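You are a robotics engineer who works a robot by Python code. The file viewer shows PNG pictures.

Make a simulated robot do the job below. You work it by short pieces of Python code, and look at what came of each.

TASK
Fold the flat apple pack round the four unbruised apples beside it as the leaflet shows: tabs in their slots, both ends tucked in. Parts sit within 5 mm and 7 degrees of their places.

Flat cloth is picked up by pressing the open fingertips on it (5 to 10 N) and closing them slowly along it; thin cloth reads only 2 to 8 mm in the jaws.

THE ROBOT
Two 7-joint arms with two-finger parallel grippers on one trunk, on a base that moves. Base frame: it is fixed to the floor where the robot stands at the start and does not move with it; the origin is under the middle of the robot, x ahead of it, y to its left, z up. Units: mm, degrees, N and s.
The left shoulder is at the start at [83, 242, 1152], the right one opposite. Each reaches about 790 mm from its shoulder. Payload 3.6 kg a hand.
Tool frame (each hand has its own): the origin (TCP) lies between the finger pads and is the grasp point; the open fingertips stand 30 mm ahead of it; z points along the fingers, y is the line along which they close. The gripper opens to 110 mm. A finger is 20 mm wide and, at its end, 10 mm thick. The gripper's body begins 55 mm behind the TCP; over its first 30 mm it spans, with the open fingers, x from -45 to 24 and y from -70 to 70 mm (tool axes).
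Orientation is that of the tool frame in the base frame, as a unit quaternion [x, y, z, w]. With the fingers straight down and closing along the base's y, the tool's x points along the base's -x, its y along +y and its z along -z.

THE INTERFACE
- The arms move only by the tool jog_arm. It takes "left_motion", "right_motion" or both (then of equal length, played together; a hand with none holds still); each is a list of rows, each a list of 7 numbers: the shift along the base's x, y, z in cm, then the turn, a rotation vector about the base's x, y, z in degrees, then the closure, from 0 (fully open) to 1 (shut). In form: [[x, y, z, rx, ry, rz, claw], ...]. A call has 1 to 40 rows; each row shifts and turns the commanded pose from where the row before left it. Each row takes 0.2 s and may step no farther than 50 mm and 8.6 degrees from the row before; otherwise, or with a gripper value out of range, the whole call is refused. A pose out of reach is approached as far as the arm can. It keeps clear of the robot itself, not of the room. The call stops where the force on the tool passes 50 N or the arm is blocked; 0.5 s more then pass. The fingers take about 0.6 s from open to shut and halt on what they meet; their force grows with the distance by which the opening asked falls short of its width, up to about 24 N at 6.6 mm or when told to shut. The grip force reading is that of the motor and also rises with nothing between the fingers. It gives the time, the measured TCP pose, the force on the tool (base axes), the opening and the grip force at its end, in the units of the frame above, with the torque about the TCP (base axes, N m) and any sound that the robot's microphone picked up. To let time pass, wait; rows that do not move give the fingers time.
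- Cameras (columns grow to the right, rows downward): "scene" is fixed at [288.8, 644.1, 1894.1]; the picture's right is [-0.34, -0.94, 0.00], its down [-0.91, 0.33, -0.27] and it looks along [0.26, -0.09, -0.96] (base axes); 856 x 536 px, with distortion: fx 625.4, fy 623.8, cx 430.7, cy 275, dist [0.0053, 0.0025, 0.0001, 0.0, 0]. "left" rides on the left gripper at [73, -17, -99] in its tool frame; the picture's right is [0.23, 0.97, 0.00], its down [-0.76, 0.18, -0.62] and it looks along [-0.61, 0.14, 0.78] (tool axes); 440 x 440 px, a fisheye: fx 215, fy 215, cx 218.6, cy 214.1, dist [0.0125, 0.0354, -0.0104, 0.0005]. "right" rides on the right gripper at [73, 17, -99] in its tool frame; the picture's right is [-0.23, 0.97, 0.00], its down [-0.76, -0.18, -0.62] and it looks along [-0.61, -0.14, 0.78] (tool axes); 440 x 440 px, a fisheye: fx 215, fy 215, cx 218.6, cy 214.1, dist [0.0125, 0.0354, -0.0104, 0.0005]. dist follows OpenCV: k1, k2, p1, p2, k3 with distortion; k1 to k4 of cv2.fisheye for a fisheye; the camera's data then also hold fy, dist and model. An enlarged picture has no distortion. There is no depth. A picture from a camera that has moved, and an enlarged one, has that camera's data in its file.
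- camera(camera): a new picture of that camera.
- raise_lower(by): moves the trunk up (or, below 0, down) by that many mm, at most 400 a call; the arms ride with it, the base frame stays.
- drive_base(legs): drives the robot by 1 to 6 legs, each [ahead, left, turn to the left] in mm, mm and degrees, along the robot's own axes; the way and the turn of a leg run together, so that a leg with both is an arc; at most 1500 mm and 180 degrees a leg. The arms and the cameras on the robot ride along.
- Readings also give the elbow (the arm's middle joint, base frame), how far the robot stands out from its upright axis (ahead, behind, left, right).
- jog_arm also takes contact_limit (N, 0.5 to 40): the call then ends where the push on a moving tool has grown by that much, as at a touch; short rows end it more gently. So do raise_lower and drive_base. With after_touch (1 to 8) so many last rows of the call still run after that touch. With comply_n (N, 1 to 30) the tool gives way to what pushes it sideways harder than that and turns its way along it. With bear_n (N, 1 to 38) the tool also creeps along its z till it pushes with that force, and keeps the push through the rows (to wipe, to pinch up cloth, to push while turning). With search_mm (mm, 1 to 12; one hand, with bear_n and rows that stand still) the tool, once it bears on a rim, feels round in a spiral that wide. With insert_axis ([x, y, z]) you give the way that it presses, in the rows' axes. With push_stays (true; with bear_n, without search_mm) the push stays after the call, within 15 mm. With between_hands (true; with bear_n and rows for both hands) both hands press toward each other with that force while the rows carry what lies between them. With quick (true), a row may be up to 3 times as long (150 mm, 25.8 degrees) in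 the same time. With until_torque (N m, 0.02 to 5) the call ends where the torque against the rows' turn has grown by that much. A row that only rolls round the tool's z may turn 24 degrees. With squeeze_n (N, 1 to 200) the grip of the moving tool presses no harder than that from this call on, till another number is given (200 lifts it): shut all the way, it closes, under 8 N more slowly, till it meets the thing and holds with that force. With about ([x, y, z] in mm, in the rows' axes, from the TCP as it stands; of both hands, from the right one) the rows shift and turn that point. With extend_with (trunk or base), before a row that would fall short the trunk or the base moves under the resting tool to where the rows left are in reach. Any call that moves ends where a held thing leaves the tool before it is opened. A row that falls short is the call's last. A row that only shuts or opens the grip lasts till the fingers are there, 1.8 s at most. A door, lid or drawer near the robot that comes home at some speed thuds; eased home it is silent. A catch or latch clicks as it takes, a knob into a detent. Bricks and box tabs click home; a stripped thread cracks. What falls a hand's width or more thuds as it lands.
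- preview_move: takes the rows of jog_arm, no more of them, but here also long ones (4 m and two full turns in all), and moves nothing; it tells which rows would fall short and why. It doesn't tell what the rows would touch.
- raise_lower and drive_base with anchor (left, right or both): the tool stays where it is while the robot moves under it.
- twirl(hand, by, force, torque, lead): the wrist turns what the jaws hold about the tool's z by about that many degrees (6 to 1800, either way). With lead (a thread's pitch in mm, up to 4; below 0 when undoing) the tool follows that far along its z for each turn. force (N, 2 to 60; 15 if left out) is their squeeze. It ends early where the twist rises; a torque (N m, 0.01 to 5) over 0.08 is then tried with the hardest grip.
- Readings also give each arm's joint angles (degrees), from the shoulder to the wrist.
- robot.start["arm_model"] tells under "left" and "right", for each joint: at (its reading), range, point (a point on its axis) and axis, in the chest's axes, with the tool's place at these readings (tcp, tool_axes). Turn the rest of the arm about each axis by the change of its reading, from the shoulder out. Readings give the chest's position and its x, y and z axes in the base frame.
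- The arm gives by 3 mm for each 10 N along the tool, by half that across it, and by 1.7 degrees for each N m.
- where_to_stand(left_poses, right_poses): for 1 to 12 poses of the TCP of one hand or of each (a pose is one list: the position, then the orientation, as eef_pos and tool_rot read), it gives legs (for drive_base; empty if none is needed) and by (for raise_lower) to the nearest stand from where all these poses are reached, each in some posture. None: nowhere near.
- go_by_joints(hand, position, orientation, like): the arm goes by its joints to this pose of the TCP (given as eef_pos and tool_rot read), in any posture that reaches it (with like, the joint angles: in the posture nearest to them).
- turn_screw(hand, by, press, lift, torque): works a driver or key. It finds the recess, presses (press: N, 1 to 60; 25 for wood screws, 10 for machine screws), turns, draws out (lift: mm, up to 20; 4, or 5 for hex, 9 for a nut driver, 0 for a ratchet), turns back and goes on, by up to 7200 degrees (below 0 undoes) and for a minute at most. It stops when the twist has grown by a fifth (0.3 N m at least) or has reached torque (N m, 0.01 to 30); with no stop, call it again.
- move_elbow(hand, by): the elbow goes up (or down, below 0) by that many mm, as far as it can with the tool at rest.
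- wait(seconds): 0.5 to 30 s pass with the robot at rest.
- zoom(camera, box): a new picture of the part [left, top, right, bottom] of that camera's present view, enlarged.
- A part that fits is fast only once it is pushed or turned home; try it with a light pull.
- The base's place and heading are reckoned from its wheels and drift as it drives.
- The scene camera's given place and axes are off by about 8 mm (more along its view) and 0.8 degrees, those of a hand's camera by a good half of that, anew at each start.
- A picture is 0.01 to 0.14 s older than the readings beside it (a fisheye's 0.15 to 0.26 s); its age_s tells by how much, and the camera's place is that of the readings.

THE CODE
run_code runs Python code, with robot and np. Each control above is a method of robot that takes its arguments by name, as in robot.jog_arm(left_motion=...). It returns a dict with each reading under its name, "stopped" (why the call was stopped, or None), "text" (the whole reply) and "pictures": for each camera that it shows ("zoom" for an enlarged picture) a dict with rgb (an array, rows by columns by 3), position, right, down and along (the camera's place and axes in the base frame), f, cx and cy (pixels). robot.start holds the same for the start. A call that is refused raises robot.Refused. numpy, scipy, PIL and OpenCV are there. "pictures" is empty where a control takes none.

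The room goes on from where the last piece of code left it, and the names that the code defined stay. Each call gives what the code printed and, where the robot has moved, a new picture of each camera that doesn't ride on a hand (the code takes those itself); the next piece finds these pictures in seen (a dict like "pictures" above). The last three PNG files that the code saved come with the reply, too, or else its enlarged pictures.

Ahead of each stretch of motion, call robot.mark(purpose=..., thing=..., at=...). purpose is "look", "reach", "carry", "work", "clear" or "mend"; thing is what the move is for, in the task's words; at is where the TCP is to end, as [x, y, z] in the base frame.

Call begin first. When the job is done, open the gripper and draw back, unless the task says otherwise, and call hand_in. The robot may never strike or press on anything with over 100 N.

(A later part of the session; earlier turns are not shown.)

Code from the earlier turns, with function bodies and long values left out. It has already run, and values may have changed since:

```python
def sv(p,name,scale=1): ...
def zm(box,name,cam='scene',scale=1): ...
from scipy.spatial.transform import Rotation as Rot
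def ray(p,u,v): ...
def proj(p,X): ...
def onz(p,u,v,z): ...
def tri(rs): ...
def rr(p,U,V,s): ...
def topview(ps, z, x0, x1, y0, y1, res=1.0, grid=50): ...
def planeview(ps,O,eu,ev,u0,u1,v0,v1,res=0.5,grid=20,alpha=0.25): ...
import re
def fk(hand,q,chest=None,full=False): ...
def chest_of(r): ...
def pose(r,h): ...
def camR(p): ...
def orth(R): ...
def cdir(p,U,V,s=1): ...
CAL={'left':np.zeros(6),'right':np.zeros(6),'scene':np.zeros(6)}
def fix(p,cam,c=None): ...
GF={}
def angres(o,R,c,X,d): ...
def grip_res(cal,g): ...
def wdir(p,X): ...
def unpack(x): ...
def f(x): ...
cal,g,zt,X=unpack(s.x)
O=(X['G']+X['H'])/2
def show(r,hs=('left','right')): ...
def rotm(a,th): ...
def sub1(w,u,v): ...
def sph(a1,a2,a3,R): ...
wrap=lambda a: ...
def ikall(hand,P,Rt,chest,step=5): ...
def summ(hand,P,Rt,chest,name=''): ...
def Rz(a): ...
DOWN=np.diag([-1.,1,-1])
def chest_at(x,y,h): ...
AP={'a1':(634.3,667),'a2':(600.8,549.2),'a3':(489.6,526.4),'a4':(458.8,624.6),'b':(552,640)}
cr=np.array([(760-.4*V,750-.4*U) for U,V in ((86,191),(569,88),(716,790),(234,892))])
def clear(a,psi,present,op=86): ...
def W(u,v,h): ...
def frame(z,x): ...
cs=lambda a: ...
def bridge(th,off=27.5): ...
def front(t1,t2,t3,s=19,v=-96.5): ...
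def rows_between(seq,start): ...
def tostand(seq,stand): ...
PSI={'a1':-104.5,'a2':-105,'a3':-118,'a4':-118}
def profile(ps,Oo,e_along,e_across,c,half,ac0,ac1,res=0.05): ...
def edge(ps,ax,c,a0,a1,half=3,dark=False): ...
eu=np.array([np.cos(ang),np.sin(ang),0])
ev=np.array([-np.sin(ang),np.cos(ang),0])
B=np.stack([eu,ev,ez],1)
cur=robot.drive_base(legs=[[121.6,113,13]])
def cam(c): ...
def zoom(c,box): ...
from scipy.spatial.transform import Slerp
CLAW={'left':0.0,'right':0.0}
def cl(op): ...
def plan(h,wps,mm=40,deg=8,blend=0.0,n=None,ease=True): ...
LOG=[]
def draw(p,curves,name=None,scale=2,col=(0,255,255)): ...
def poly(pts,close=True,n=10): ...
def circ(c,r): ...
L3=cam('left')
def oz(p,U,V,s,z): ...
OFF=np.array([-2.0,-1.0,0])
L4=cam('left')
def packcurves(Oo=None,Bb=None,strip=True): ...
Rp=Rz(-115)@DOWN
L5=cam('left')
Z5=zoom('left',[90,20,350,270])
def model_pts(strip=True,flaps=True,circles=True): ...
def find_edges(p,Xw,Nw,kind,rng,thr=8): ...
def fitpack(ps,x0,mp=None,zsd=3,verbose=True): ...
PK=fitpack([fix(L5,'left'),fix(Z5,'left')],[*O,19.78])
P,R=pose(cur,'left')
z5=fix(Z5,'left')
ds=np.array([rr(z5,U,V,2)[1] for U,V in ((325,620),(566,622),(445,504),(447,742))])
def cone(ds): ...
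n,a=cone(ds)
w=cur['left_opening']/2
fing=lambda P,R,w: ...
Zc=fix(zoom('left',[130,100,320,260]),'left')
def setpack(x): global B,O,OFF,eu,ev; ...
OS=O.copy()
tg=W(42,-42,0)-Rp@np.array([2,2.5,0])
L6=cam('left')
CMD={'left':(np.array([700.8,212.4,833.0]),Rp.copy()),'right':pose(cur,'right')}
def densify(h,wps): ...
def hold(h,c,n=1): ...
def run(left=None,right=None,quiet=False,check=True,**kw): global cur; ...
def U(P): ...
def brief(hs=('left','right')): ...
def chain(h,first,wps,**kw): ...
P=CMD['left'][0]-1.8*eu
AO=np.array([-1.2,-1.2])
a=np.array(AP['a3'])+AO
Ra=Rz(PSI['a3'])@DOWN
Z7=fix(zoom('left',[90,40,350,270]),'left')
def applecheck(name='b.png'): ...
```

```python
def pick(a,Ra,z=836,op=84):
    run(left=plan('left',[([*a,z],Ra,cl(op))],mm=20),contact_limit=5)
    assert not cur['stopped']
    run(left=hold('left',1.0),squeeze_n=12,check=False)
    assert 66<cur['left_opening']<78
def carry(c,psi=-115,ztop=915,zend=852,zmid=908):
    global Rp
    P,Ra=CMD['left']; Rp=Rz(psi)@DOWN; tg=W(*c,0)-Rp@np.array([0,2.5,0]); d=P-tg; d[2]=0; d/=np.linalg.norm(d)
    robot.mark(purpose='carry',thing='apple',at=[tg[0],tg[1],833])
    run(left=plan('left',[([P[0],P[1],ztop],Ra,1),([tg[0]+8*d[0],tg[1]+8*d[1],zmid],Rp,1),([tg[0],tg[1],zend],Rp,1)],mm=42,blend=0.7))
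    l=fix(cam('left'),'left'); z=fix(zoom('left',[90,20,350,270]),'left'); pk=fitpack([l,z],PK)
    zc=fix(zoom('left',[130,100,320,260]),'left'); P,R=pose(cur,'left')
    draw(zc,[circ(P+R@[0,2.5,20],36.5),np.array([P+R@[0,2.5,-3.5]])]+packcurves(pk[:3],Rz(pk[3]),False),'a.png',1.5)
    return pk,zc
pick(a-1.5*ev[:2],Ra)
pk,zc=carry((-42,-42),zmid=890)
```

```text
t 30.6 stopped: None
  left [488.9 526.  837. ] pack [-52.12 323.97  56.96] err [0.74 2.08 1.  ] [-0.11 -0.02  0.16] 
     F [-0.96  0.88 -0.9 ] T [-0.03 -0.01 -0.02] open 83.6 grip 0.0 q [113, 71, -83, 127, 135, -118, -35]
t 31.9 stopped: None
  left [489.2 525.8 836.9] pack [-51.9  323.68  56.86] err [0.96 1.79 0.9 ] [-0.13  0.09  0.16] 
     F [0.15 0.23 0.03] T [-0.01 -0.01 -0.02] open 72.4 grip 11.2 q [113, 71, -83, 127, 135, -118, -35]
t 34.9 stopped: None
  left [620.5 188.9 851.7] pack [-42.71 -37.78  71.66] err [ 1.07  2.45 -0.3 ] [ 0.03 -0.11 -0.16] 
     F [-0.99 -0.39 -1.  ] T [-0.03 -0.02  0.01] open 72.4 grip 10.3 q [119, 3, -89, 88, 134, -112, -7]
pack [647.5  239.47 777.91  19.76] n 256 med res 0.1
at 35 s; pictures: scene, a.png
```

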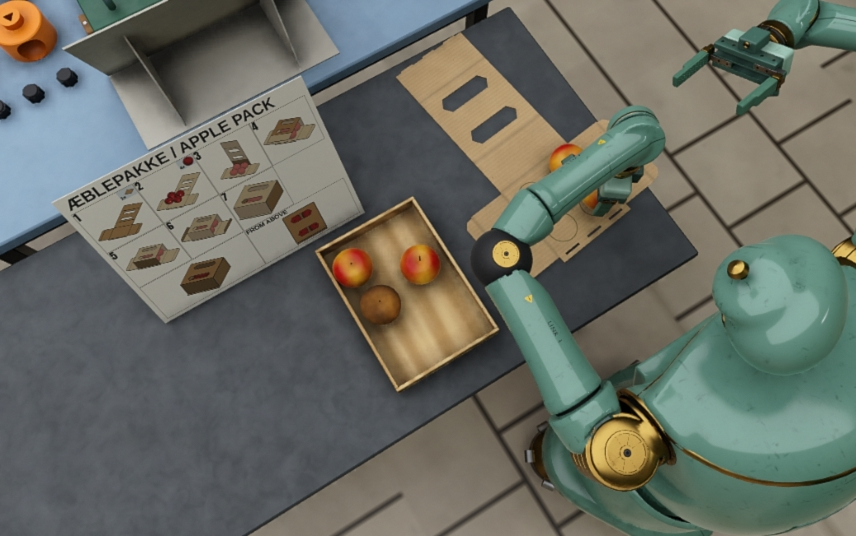

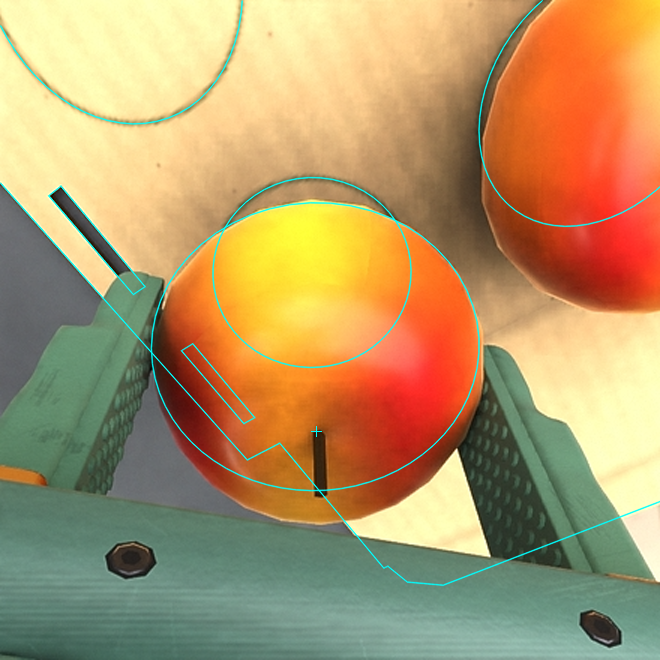

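```python
def place(du,dv,zlow=828):
    P,R=CMD['left']; t=P+du*eu+dv*ev
    run(left=plan('left',[([t[0],t[1],840],R,1),([t[0],t[1],zlow],R,1)],mm=4,ease=False),contact_limit=2.5)
    assert cur['stopped'] and cur['left_eef_pos'][2]<839
    P,R=CMD['left']; robot.mark(purpose='clear',thing='apple',at=[P[0],P[1],890])
    run(left=[(P,R,cl(84))],check=False)
def goto_apple(n,op=84):
    P,R=CMD['left']; a=np.array(AP[n])+AO; Ra=Rz(PSI[n])@DOWN; d=P[:2]-a; d/=np.linalg.norm(d)
    robot.mark(purpose='reach',thing='apple',at=[*a,836])
    run(left=plan('left',[([P[0],P[1],902],R,cl(84)),([*(a+15*d),903],Ra,cl(op)),([*a,885],Ra,cl(op))],mm=42,blend=0.6))
    z=fix(zoom('left',[90,40,350,270]),'left')
    draw(z,[circ([*a,816],37),np.array([[*a,838.7]]),poly([[*(c+AO),817] for c in cr]),circ([*(AP['b']+AO),816],36.5)],'a.png')
    applecheck(); return a,Ra,z
place(0.7,0)
a,Ra,z=goto_apple('a1')
```

```text
t 36.9 stopped: stopped in row 7 (left hand): the force on the tool changed by as much as was asked; the commanded pose now lies on the row's line, as far along as the tool got
  left [622.6 189.1 833.5] pack [-40.66 -38.31  53.46] err [2.41 1.93 0.  ] [-0.11 -0.03 -0.16] 
     F [-0.62  0.33  0.3 ] T [ 0.    0.03 -0.01] open 72.4 grip 10.5 q [117, 3, -90, 88, 131, -110, -7]
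t 37.7 stopped: None
  left [621.1 188.5 833.7] pack [-42.28 -38.36  53.66] err [0.8  1.87 0.2 ] [-0.11 -0.03 -0.16] 
     F [ 0.31 -0.23 -0.21] T [0.   0.04 0.  ] open 84.3 grip 0.1 q [117, 3, -90, 88, 131, -110, -7]
t 41.2 stopped: None
  left [632.6 666.8 886.7] pack [130.83 407.66 106.66] err [-0.13  1.11  1.7 ] [-0.14  0.07 -0.2 ] 
     F [ 0.19  1.1  -0.1 ] T [0.02 0.   0.02] open 84.3 grip 0.0 q [116, 53, -81, 72, 136, -130, -52]
at 41 s; pictures: scene, a.png, b.png
```

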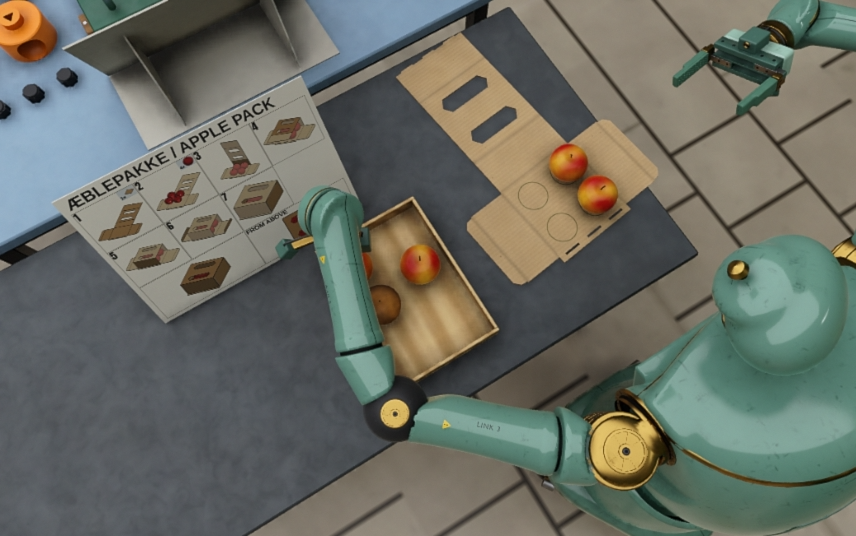

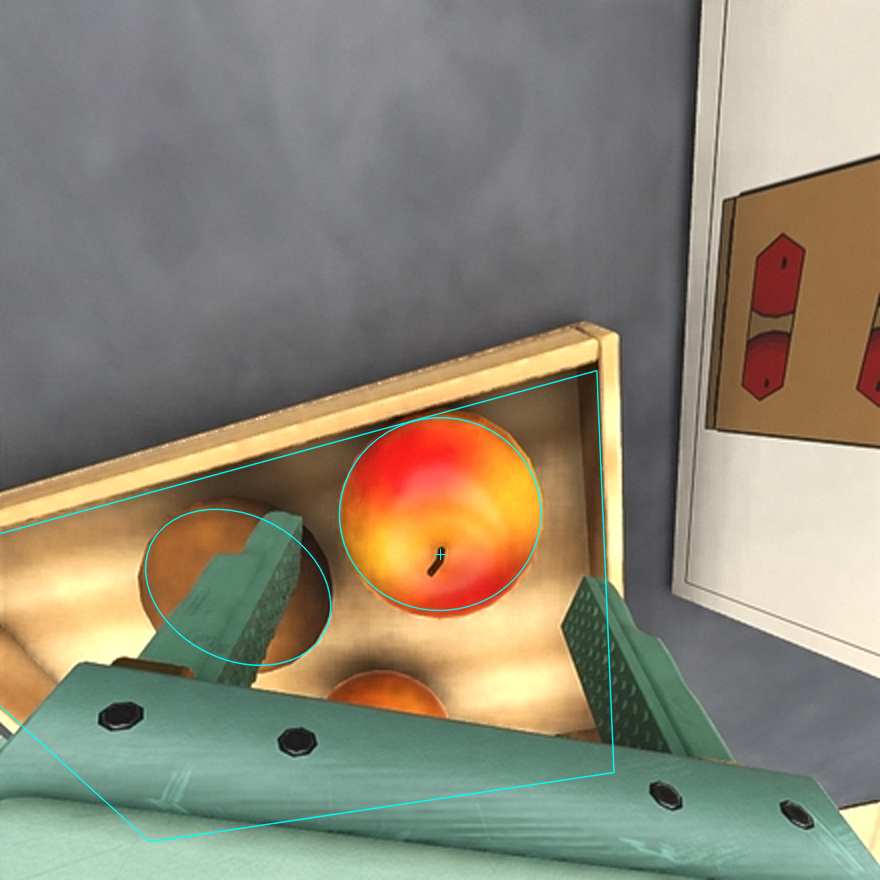

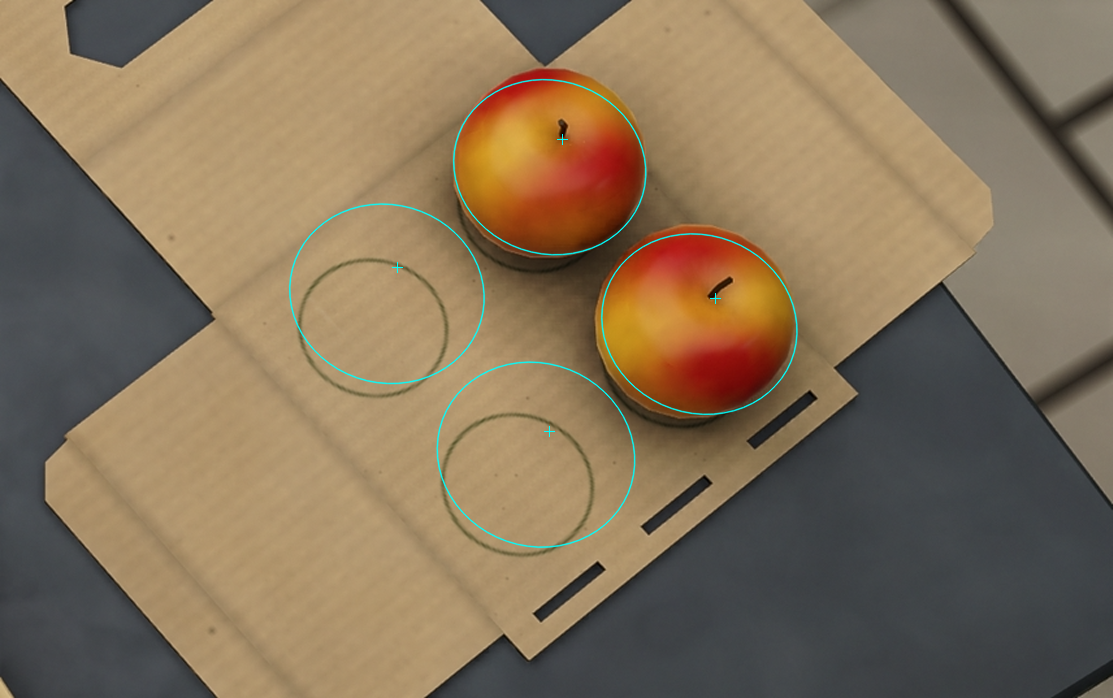

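```python
pick(a,Ra,z=835)
pk,zc=carry((42,42),ztop=918,zmid=900)
```

```text
t 43.7 stopped: None
  left [631.8 667.1 834.7] pack [130.18 408.21  54.66] err [-0.78  1.66 -0.3 ] [ 0.   0.  -0.2] 
     F [ 0.16  0.15 -0.4 ] T [ 0.03 -0.   -0.02] open 84.3 grip 0.0 q [109, 54, -78, 74, 128, -122, -56]
t 44.4 stopped: None
  left [631.5 667.2 835. ] pack [129.94 408.41  54.96] err [-1.03  1.86  0.  ] [-0.04  0.11 -0.2 ] 
     F [-0.08  0.21  0.21] T [0.04 0.03 0.02] open 72.3 grip 7.6 q [109, 54, -79, 74, 128, -123, -56]
t 47.5 stopped: None
  left [670.9 297.7 854.5] pack [41.62 47.46 74.46] err [1.39 3.7  2.5 ] [-0.22 -0.05  0.19] 
     F [ 0.42 -0.9  -0.5 ] T [-0.02 -0.02  0.01] open 71.8 grip 11.0 q [116, 16, -87, 84, 133, -116, -20]
pack [645.26 238.7  779.84  19.77] n 291 med res 0.11
at 47 s; pictures: scene, a.png
```

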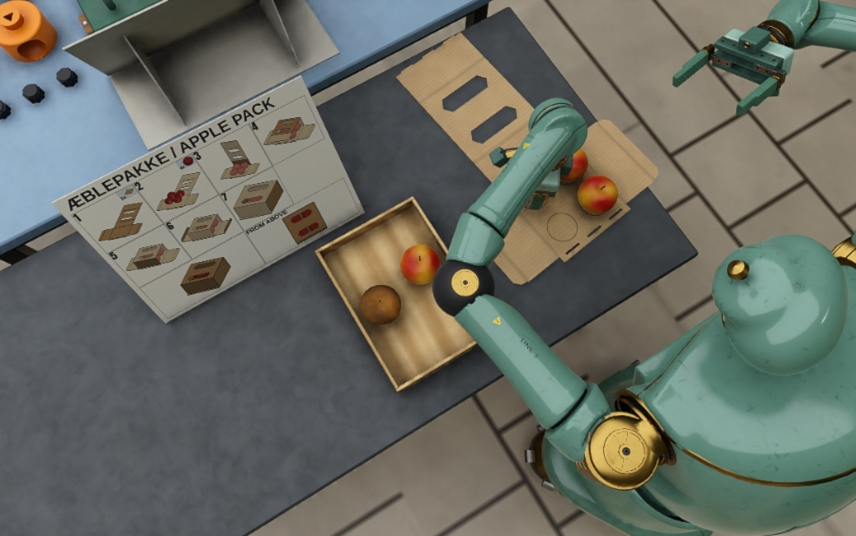

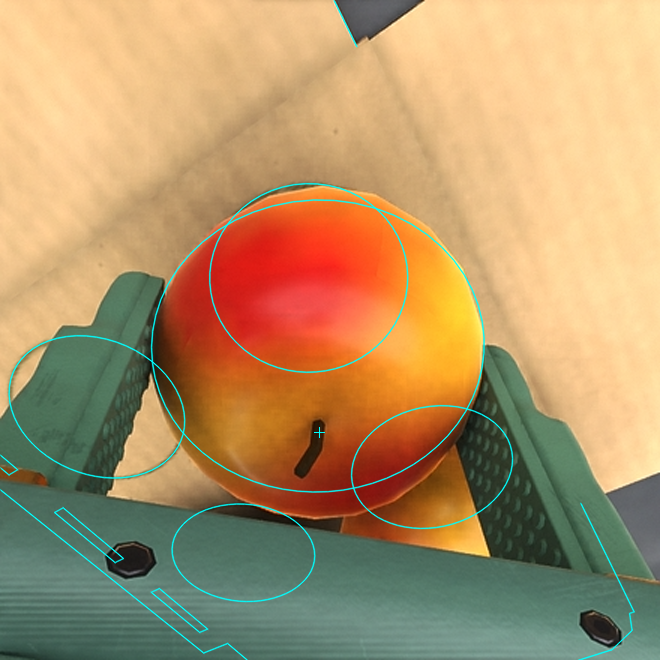

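```python
place(-4.8,-4.2)
a,Ra,z=goto_apple('a2')
```

```text
t 49.5 stopped: stopped in row 7 (left hand): the force on the tool changed by as much as was asked; the commanded pose now lies on the row's line, as far along as the tool got
  left [667.3 291.6 833. ] pack [36.16 42.94 52.96] err [0.74 3.38 0.  ] [-0.11 -0.03  0.19] 
     F [-0.61 -0.52  0.5 ] T [ 0.02 -0.02 -0.02] open 71.8 grip 11.3 q [114, 15, -87, 85, 130, -115, -20]
t 50.0 stopped: None
  left [668.7 289.  833.4] pack [36.6  40.02 53.36] err [1.17 0.46 0.4 ] [-0.14  0.09  0.19] 
     F [ 0.01 -0.05 -0.36] T [-0.04 -0.02  0.  ] open 84.0 grip 0.0 q [114, 15, -87, 85, 130, -115, -20]
t 52.5 stopped: None
  left [598.8 548.5 887.5] pack [ 58.9  307.84 107.46] err [-0.58  0.74  2.5 ] [ 0.03 -0.11  0.05] 
     F [-0.27  0.42  0.  ] T [ 0.02 -0.03 -0.04] open 84.0 grip 0.0 q [121, 54, -86, 98, 141, -125, -30]
at 53 s; pictures: scene, a.png, b.png
```

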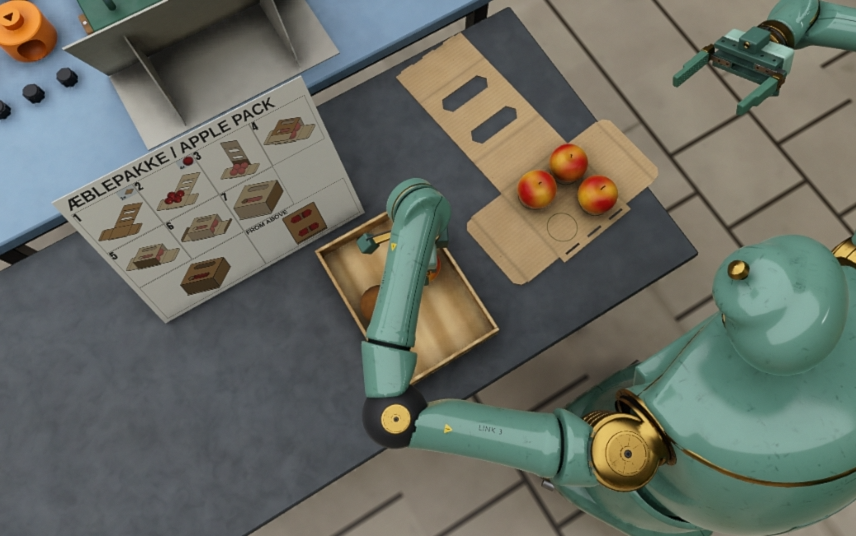

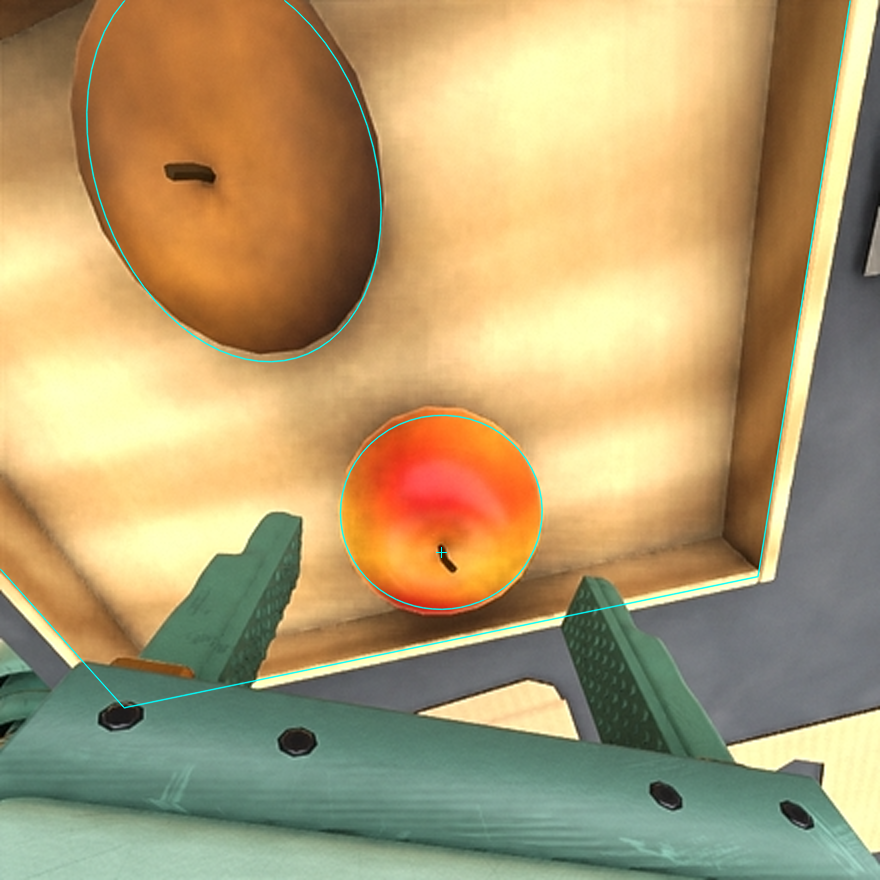

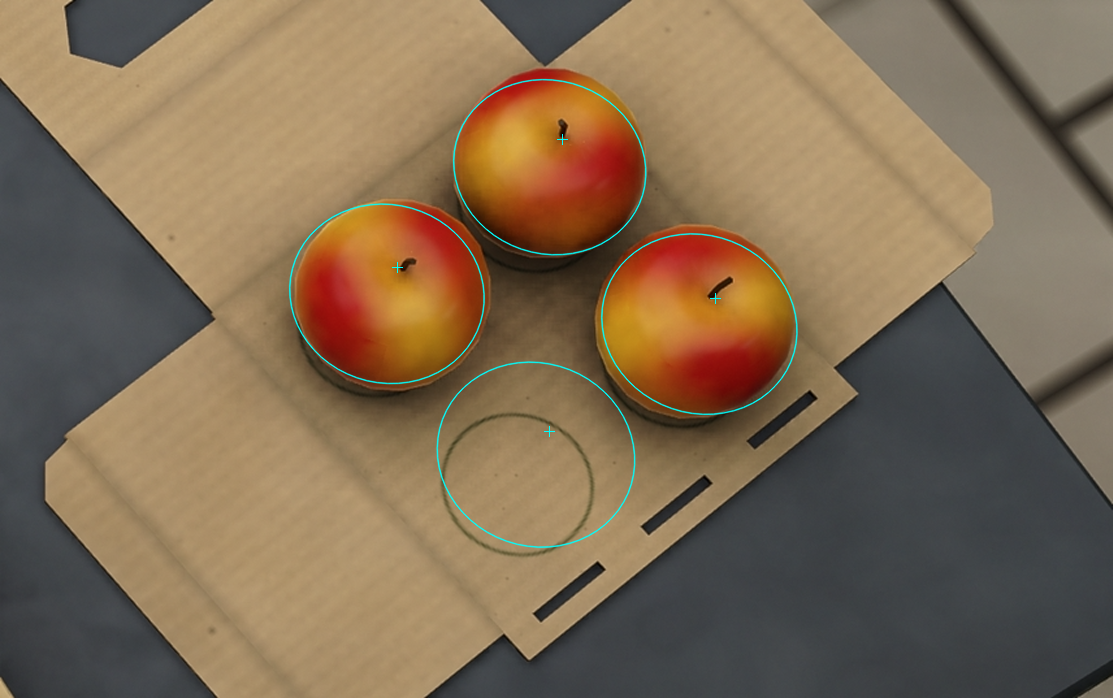

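```python
pick(a+[0,0.5],Ra,z=835)
pk,zc=carry((-42,41),ztop=900,zmid=893)
P,R=pose(cur,'left'); print(Rz(-pk[3])@(P+R@[0,2.5,0]-pk[:3]))
```

```text
t 54.9 stopped: None
  left [599.  550.3 836.6] pack [ 59.7  309.47  56.56] err [0.05 1.9  1.6 ] [ 0.14 -0.07  0.05] 
     F [-0.57 -0.11  0.7 ] T [-0.01 -0.01 -0.01] open 84.0 grip 0.1 q [113, 55, -84, 100, 132, -119, -33]
t 56.0 stopped: None
  left [599.6 549.3 837.5] pack [ 59.92 308.33  57.46] err [0.27 0.75 2.5 ] [ 0.22  0.07 -0.21] 
     F [ 0.03  0.08 -0.12] T [0.03 0.03 0.01] open 72.9 grip 11.1 q [113, 55, -85, 100, 132, -119, -33]
t 58.6 stopped: None
  left [592.8 266.3 853.3] pack [-42.5   44.42  73.26] err [1.27 1.66 1.3 ] [0.11 0.03 0.19] 
     F [ 0.37  0.72 -1.3 ] T [ 0.    0.01 -0.02] open 72.9 grip 10.9 q [120, 18, -90, 104, 135, -111, -6]
pack [644.37 239.7  776.35  19.82] n 152 med res 0.1
[-37.72  40.75  76.95]
at 59 s; pictures: scene, a.png
```

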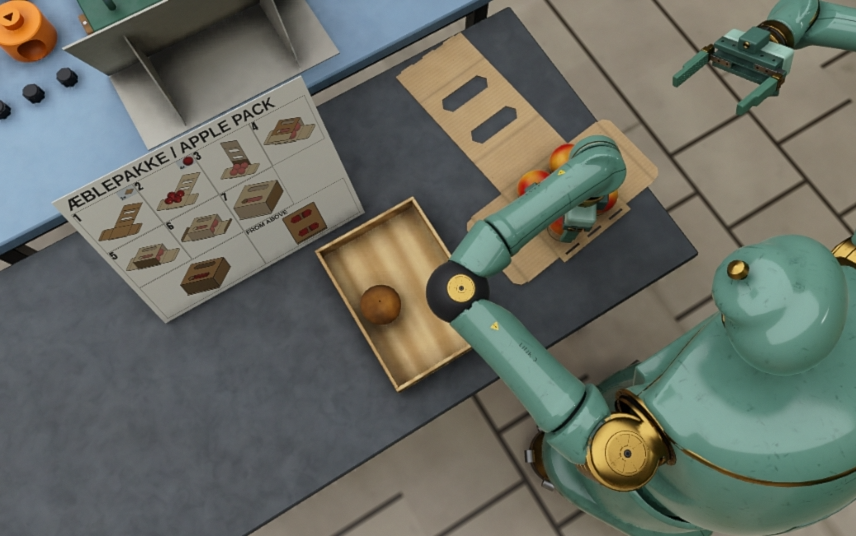

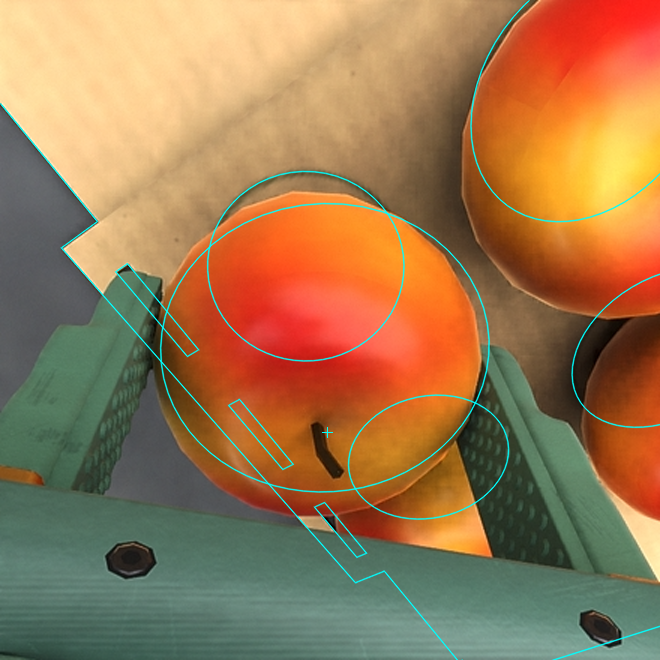

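```python
r=robot.camera(camera='left'); print(r.keys(), r['text'])
p=r['pictures']['left']; P,R=pose(cur,'left'); print(R.T@(p['position']-P),GF['left']['oc'],GF['right']['oc'])
for p,r in ((L3,LOG[0]),(L4,LOG[2]),(L5,LOG[3]),(L6,LOG[4])):
    P,R=pose(r,'left'); print(R.T@(p['position']-P),np.degrees(Rot.from_matrix(GF['left']['Rc'].T@R.T@orth(camR(p))).as_rotvec()))
for r in LOG:
    P,R=pose(r,'left'); print(fk('left',r['left_joint angles'],chest_of(r))[0]-P,end=' ')
```

```text
dict_keys(['stopped', 'text', 'taken', 'pictures']) taken
[ 72.05 -17.79 -99.19] [ 72.14 -18.36 -99.46] [ 73.2   15.8  -98.13]
[ 73.21 -17.45 -99.7 ] [-0.08 -0.1  -0.01]
[  71.94  -17.34 -101.38] [-0.05  0.13  0.02]
[  73.18  -16.79 -100.22] [-0.25  0.12 -0.01]
[  73.13  -17.6  -100.29] [-0.22 -0.02 -0.08]
[-1.41  0.41  0.62] [-1.15  0.41  1.6 ] [-1.44  0.43  1.73] [-0.48  0.2   1.49] [-0.37  0.47  0.32] [-0.49 -0.21  1.29] [-1.21 -0.02  1.1 ] [-0.77  0.28 -0.29] [-0.57 -0.12 -0.14] [-0.06 -0.59  0.35] [-1.07 -0.56  0.7 ] [-0.41 -1.37 -0.19] [-0.86  0.86  0.41] [ 0.77 -0.27  1.77] [0.41 0.32 1.97] [-0.05 -0.67 -1.32] [ 0.65 -1.09  0.91] [-0.22  0.89  0.53] [-0.44 -0.63  1.06] [-0.87 -0.96  1.72] [-0.69  0.14  0.26] [-1.22 -1.    0.33]
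at 59 s; pictures: none, as the robot has not moved
```

```python
NOM={'left':np.array([73,-17,-99.4]),'right':np.array([73,17,-99.4])}
for h in NOM: CAL[h]=cal[h].copy(); CAL[h][:3]+=GF[h]['Rc'].T@(GF[h]['oc']-NOM[h])
def tcp_of(p,h):
    R=orth(camR(p))@GF[h]['Rc'].T; return p['position']-R@NOM[h],R
def look(h,box=None):
    p=cam(h) if box is None else zoom(h,box); q=fix(p,h)
    if h!='scene': q['tcp']=tcp_of(p,h)
    return q
place(-1.8,0)
P,R=CMD['left']
RB=bridge(0)[1]
robot.mark(purpose='reach',thing='apple pack lid',at=bridge(0)[0].tolist())
run(left=plan('left',[([P[0],P[1],900],R,cl(84)),(W(70,130,125),RB,cl(74))],mm=42,blend=0.6))
applecheck(); sv(look('left'),'a.png',1.5)
```

```text
t 60.6 stopped: stopped in row 7 (left hand): the force on the tool changed by as much as was asked; the commanded pose now lies on the row's line, as far along as the tool got
  left [590.9 266.5 833.9] pack [-44.22  45.26  53.86] err [1.35 2.49 0.  ] [0.   0.   0.09] 
     F [ 0.38  0.18 -0.7 ] T [-0.02 -0.03  0.  ] open 72.9 grip 11.4 q [118, 19, -90, 105, 132, -110, -7]
t 61.3 stopped: None
  left [590.1 266.3 834.8] pack [-45.04  45.34  54.76] err [0.53 2.58 0.9 ] [0.   0.   0.09] 
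     F [ 0.27 -0.18 -0.44] T [-0.01 -0.01  0.01] open 83.9 grip 0.2 q [118, 18, -90, 104, 132, -110, -7]
t 63.6 stopped: None
  left [668. 386. 904.] pack [ 68.85 131.5  123.96] err [-1.15  1.5  -1.04] [-0.03 -0.16 -0.14] 
     F [ 0.32 -0.01  0.4 ] T [0.01 0.01 0.  ] open 75.1 grip 0.1 q [130, 27, -98, 85, 143, -112, 11]
at 64 s; pictures: scene, b.png, a.png
```

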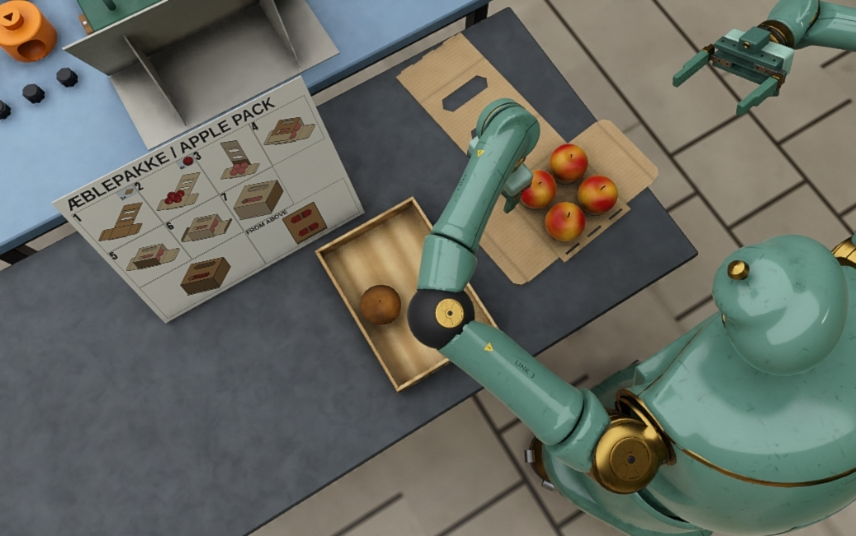

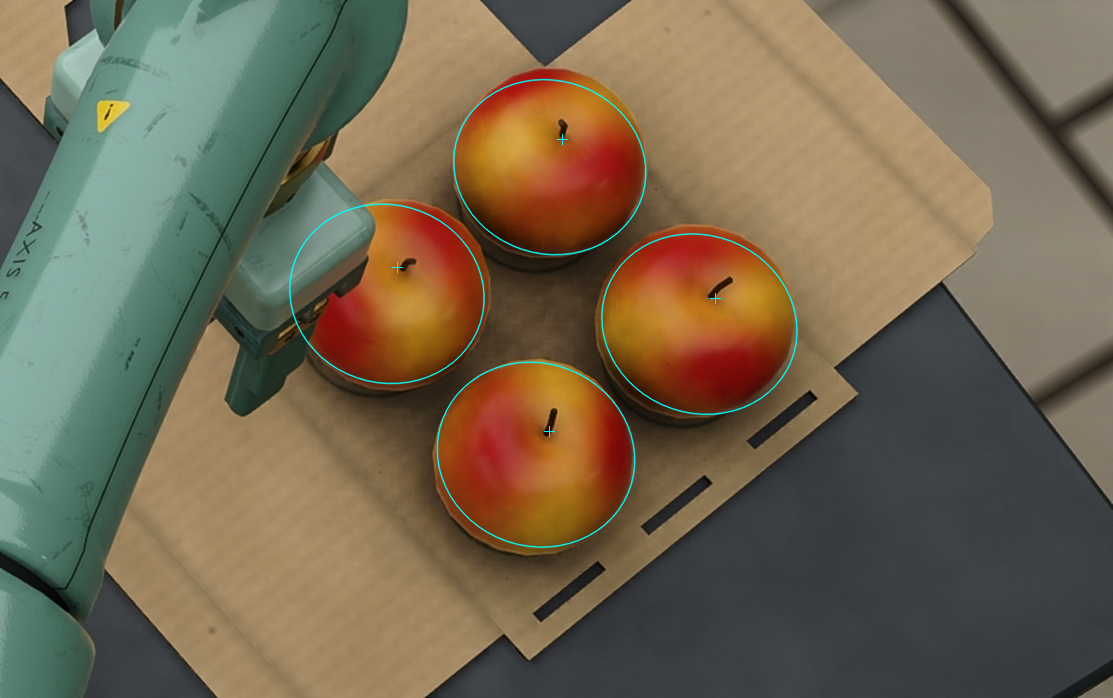

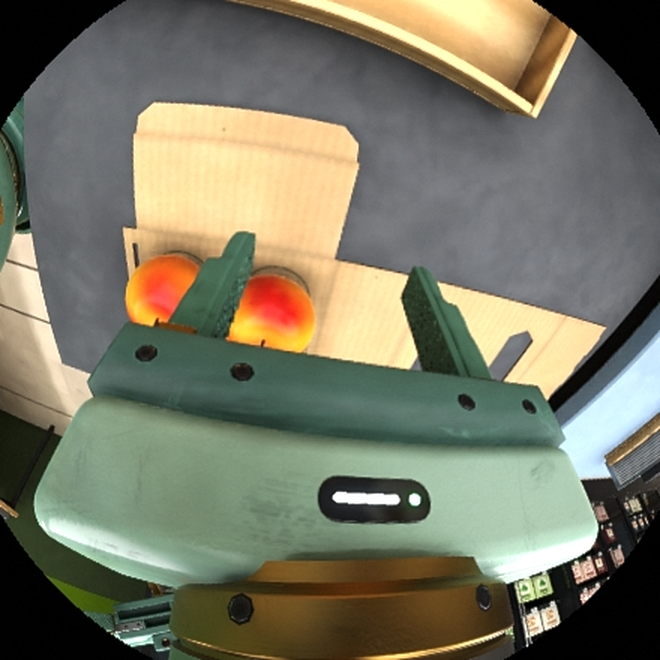

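```python
def tostand(seq,stand):
    x,y,h=cur['robot x, y, heading']; Q=Rz(h-stand[2])
    return [(Q@(np.array(P,float)-[stand[0],stand[1],0])+[x,y,0],Q@R,c) for P,R,c in seq]
def short(t):
    return 'ok' if 'short' not in t else t[t.find('short:')+7:t.find('degrees')].replace(' (1 is at the shoulder)','')
nn=cs(12); tt=cs(102)
for D,lat,h in ((252,25,12),(252,60,12),(252,90,12),(262,25,5),(262,60,5),(262,100,5)):
    p=nn*(460-D)+tt*lat; stand=(*p,h); print(np.round(stand))
    seq=[(*bridge(0,100),0)]+[(*bridge(t),0) for t in (0,20,40,50,60,65,70,75,80,85)]
    print('  L',short(robot.preview_move(left_motion=rows_between(tostand(seq,stand),CMD['left']))['text']))
    for t0 in (65,70,75,80):
        seq=[(*front(t0,t0,t0,v=-150),0),(*front(t0,t0,t0),0)]+[(*front(*t),0) for t in ((95,95,95),(95,115,135),(95,135,180),(92,150,230),(90,155,265),(90,170,270),(90,180,270))]
        print('  R',t0,short(robot.preview_move(right_motion=rows_between(tostand(seq,stand),CMD['right']))['text']))
```

```text
[198.  68.  12.]
  L ok
  R 65 row 1, 2, 3 (row 1: joint 2 at its end; short by 46.0 mm and 0.0 
  R 70 row 1, 2, 3 (row 1: joint 2 at its end; short by 24.0 mm and 1.0 
  R 75 row 2 (row 2: joint 2 at its end; short by 54.0 mm and 0.0 
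  R 80 row 2 (row 2: joint 2 at its end; short by 12.0 mm and 0.0 
[191. 102.  12.]
  L ok
  R 65 row 1, 2, 3 (row 1: joint 2 at its end; short by 30.0 mm and 0.0 
  R 70 row 1, 2 (row 1: joint 2 at its end; short by 7.0 mm and 0.0 
  R 75 row 2 (row 2: joint 2 at its end; short by 11.0 mm and 0.0 
  R 80 ok
[185. 131.  12.]
  L row 1, 2 (row 1: the arm is stretched; short by 9.0 mm and 0.0 
  R 65 row 1, 2 (row 1: joint 2 at its end; short by 19.0 mm and 0.0 
  R 70 row 2 (row 2: joint 1, 2 at its end; short by 31.0 mm and 0.0 
  R 75 ok
  R 80 ok
[188.  66.   5.]
  L ok
  R 65 row 1, 2, 3, 4 (row 1: joint 2 at its end; short by 122.0 mm and 3.0 
  R 70 row 1, 2, 3, 4 (row 1: joint 2 at its end; short by 101.0 mm and 3.0 
  R 75 row 1, 2, 3, 4 (row 1: joint 2 at its end; short by 81.0 mm and 3.0 
  R 80 row 1, 2, 3, 4 (row 1: joint 2 at its end; short by 61.0 mm and 4.0 
[181. 100.   5.]
  L ok
  R 65 row 1, 2, 3 (row 1: joint 2 at its end; short by 103.0 mm and 2.0 
  R 70 row 1, 2, 3 (row 1: joint 2 at its end; short by 83.0 mm and 2.0 
  R 75 row 1, 2, 3 (row 1: joint 2 at its end; short by 62.0 mm and 3.0 
  R 80 row 1, 2, 3 (row 1: joint 2 at its end; short by 41.0 mm and 3.0 
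[173. 139.   5.]
  L ok
  R 65 row 1, 2, 3 (row 1: joint 2 at its end; short by 87.0 mm and 2.0 
  R 70 row 1, 2, 3 (row 1: joint 2 at its end; short by 65.0 mm and 2.0 
  R 75 row 1, 2, 3 (row 1: joint 2 at its end; short by 44.0 mm and 2.0 
  R 80 row 1, 2, 3 (row 1: joint 2 at its end; short by 23.0 mm and 2.0
at 64 s; pictures: scene
```

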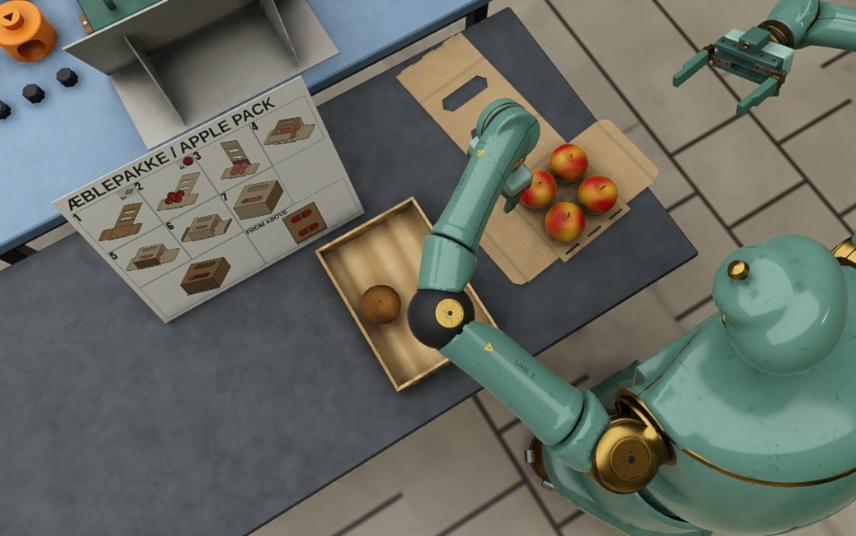

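```python
for D,lat,h in ((250,50,12),(250,30,14),(250,45,14),(252,10,16),(252,25,16)):
    p=nn*(460-D)+tt*lat; stand=(*p,h); print(np.round(stand)); summ('left',*bridge(0),chest_at(*stand),'  br')
    seq=[(*bridge(0,70),0)]+[(*bridge(t),0) for t in (0,20,40,50,60,65,70,75,80,85)]+[(*bridge(85,50),0),(bridge(85,50)[0]+170*ev,bridge(80)[1],0),(W(0,150,28),frame([0,-.3,-1],[0,1,0]),0)]
    print('  L',short(robot.preview_move(left_motion=rows_between(tostand(seq,stand),CMD['left']))['text']))
    for t0 in (72,75,78,81):
        seq=[(*front(t0,t0,t0,v=-150),0),(*front(t0,t0,t0),0)]+[(*front(*t),0) for t in ((95,95,95),(95,115,135),(95,135,180),(92,150,230),(90,155,265),(90,170,270),(90,180,270))]
        print('  R',t0,short(robot.preview_move(right_motion=rows_between(tostand(seq,stand),CMD['right']))['text']))
```

```text
[195.  93.  12.]
  br:  [-1 sw 20-135 best 100 mg 21 q [115, -1, -99, 30, 134, -107, -17]] [+1 sw 20-145 best 100 mg 21 q [115, -1, -99, 30, -114, 107, 94]]
  L row 13, 14 (row 13: joint 4 at its end; short by 121.0 mm and 3.0 
  R 72 row 2 (row 2: joint 2 at its end; short by 55.0 mm and 0.0 
  R 75 row 2 (row 2: joint 1, 2 at its end; short by 20.0 mm and 1.0 
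  R 78 ok
  R 81 ok
[199.  73.  14.]
  br:  [-1 sw 20-130 best 100 mg 18 q [114, -5, -99, 23, 134, -108, -22]] [+1 sw 20-145 best 100 mg 18 q [114, -5, -99, 23, -115, 108, 89]]
  L row 13, 14 (row 13: joint 4 at its end; short by 126.0 mm and 3.0 
  R 72 row 2 (row 2: joint 1, 2 at its end; short by 28.0 mm and 0.0 
  R 75 ok
  R 78 ok
  R 81 ok
[196.  88.  14.]
  br: 
  L row 13, 14 (row 13: joint 4 at its end; short by 113.0 mm and 3.0 
  R 72 row 2 (row 2: joint 1, 2 at its end; short by 9.0 mm and 0.0 
  R 75 ok
  R 78 ok
  R 81 ok
[201.  53.  16.]
  br: 
  L row 1, 13, 14 (row 1: the arm is stretched; short by 5.0 mm and 0.0 
  R 72 row 2 (row 2: joint 1, 2 at its end; short by 13.0 mm and 0.0 
  R 75 ok
  R 78 ok
  R 81 ok
[198.  68.  16.]
  br: 
  L row 1, 2, 13, 14 (row 1: the arm is stretched; short by 8.0 mm and 0.0 
  R 72 ok
  R 75 ok
  R 78 ok
  R 81 ok
at 64 s; pictures: scene
```

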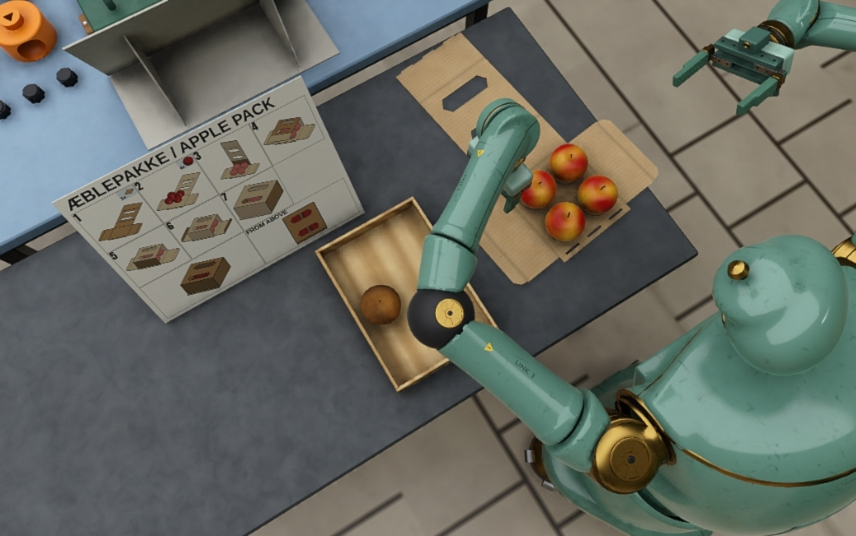

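```python
def drive(leg):
    global cur
    a=np.array(cur['robot x, y, heading']); cur=robot.drive_base(legs=[leg]); b=np.array(cur['robot x, y, heading']); Q=Rz(b[2]-a[2])
    for h in CMD: CMD[h]=(Q@(CMD[h][0]-[a[0],a[1],0])+[b[0],b[1],0],Q@CMD[h][1])
    print(b); brief()
PK=np.array([646.3,239.3,779.5,19.8]); setpack(PK)
robot.mark(purpose='reach',thing='apple pack lid',at=W(252.6,8,27.5).tolist())
drive([81,-51.7,-1])
assert not cur['stopped']
l=look('left'); fitpack([l],PK)
run(left=plan('left',[(W(240,12,70),RB,cl(70)),(W(252.6,8,42),RB,cl(70))],mm=35,blend=0.5))
l=look('left'); z=look('left',[100,60,340,270]); pk=fitpack([l,z],PK)
P,R=z['tcp']; print('tcp rel',Rz(-pk[3])@(P-pk[:3]))
draw(z,packcurves(pk[:3],Rz(pk[3]))+fing(P,R,cur['left_opening']/2),'a.png');
```

```text
[196.9  90.1  12.4]
t 65.7 stopped: None
  left [763.2 343.6 903.9] pack [145.32  58.54 124.4 ] err [-0.7  -0.23 -1.14] [ 0.    0.   -0.59] 
     F [-0.13 -0.06 -0.2 ] T [-0.01  0.01 -0.01] open 75.1 grip 0.0 q [130, 27, -98, 85, 143, -112, 11]
  right [ 753.9  -25.2 1029.9] pack [  11.64 -285.31  250.4 ] err [-2.84 -1.25  0.5 ] [-0.03 -0.05 -0.59] 
     F [ 0.01  0.32 -0.1 ] T [0.02 0.   0.  ] open 109.9 grip 0.0 q [-11, 130, 14, 99, 7, 97, 59]
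pack [643.51 240.44 781.17  19.87] n 205 med res 0.03
t 67.2 stopped: None
  left [882.3 331.8 821.6] pack [253.38   7.09  42.1 ] err [ 0.78 -0.91  0.1 ] [ 0.28  0.2  -0.71] 
     F [ 0.38 -0.14 -0.5 ] T [ 0.01 -0.04 -0.01] open 68.9 grip 0.0 q [115, 2, -94, 35, 131, -111, -14]
pack [645.75 240.16 779.93  19.69] n 218 med res 0.12
tcp rel [252.03   6.29  42.92]
at 67 s; pictures: scene, a.png
```

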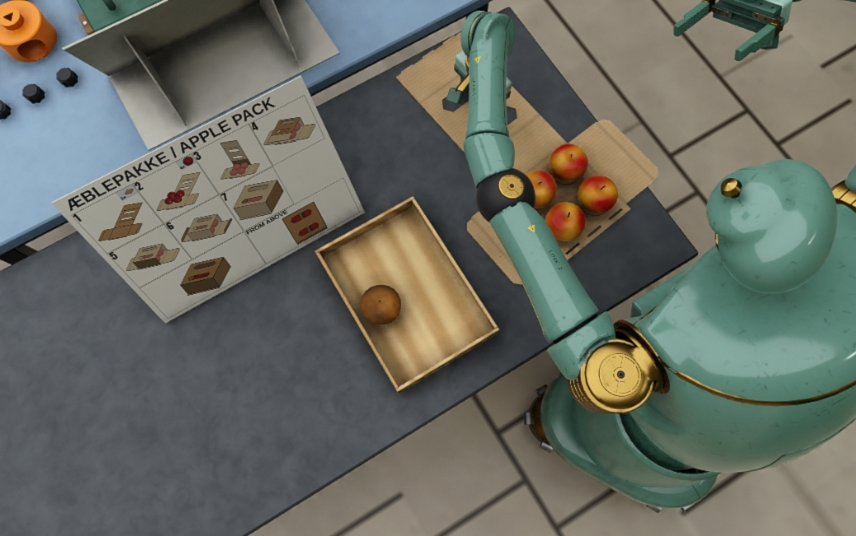

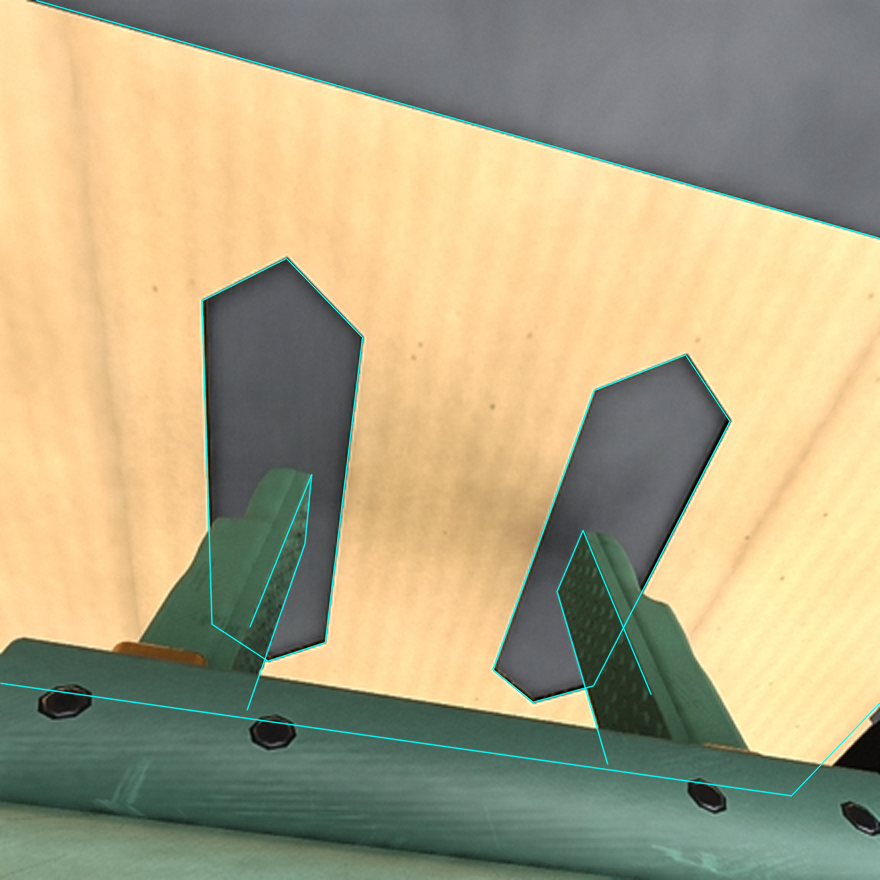

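```python
CMD['left']=(CMD['left'][0],Rz(-0.6)@CMD['left'][1]); CMD['right']=(pose(cur,'right')[0],Rz(-0.6)@CMD['right'][1])
PK=np.array([645.7,239.8,779.6,19.75]); setpack(PK); RB=bridge(0)[1]
P=CMD['left'][0]-0.8*eu
run(left=plan('left',[([P[0],P[1],813],RB,cl(70)),([P[0],P[1],802],RB,cl(70))],mm=2,ease=False),contact_limit=4)
z=look('left',[100,60,340,270]); pk=fitpack([look('left'),z],PK); P,R=z['tcp']; print('tcp rel',Rz(-pk[3])@(P-pk[:3]),np.degrees(Rot.from_matrix(R@RB.T).as_rotvec())@B)
```

```text
t 69.3 stopped: stopped in row 8 (left hand): the force on the tool changed by as much as was asked; the commanded pose now lies on the row's line, as far along as the tool got
  left [879.7 331.6 810.5] pack [251.26   7.33  30.9 ] err [-0.93 -0.22  0.  ] [ 0.32 -0.06 -0.21] 
     F [0.07 0.19 0.8 ] T [ 0.    0.   -0.03] open 68.9 grip 0.0 q [114, 3, -94, 36, 130, -109, -14]
pack [645.38 240.55 782.64  19.73] n 214 med res 0.12
tcp rel [251.8    6.74  29.43] [ 0.1  -0.02 -0.19]
at 69 s; pictures: scene, 258_zoom.png
```

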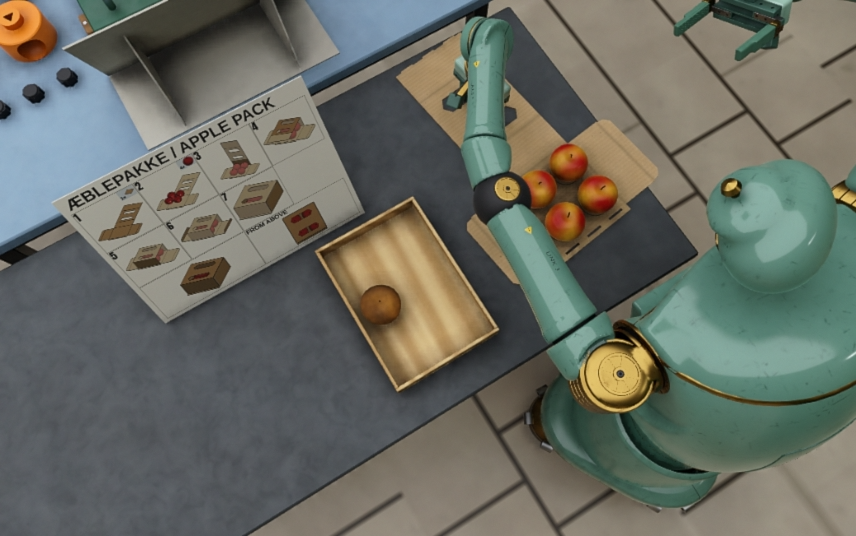

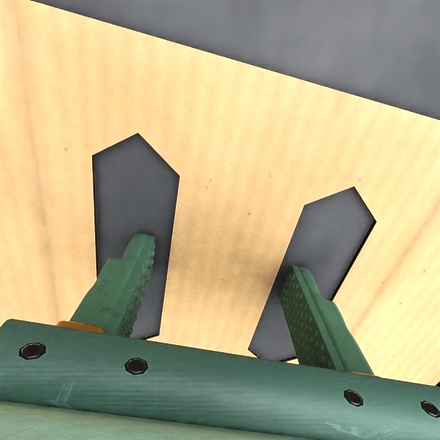

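```python
run(left=hold('left',cl(70),3)+hold('left',cl(63))+hold('left',cl(56))+hold('left',1.0),bear_n=3,squeeze_n=18,check=False)
z=look('left',[140,120,300,250]); pk=fitpack([look('left'),look('left',[100,60,340,270])],PK); P,R=z['tcp']; print('tcp rel',Rz(-pk[3])@(P-pk[:3]),np.degrees(Rot.from_matrix(R@RB.T).as_rotvec())@B)
sv(z,'a.png',2)
```

```text
t 70.7 stopped: None
  left [879.9 331.4 810.2] pack [251.38   7.07  30.6 ] err [-0.81 -0.48 -0.3 ] [ 0.    0.   -0.05] 
     F [0.94 0.15 2.96] T [ 0.02 -0.02  0.  ] open 55.0 grip 15.9 q [114, 3, -94, 36, 130, -109, -14]
pack [643.5  239.08 781.3   19.7 ] n 207 med res 0.11
tcp rel [252.88   6.48  28.71] [-0.18  0.1  -0.21]
at 71 s; pictures: scene, a.png
```

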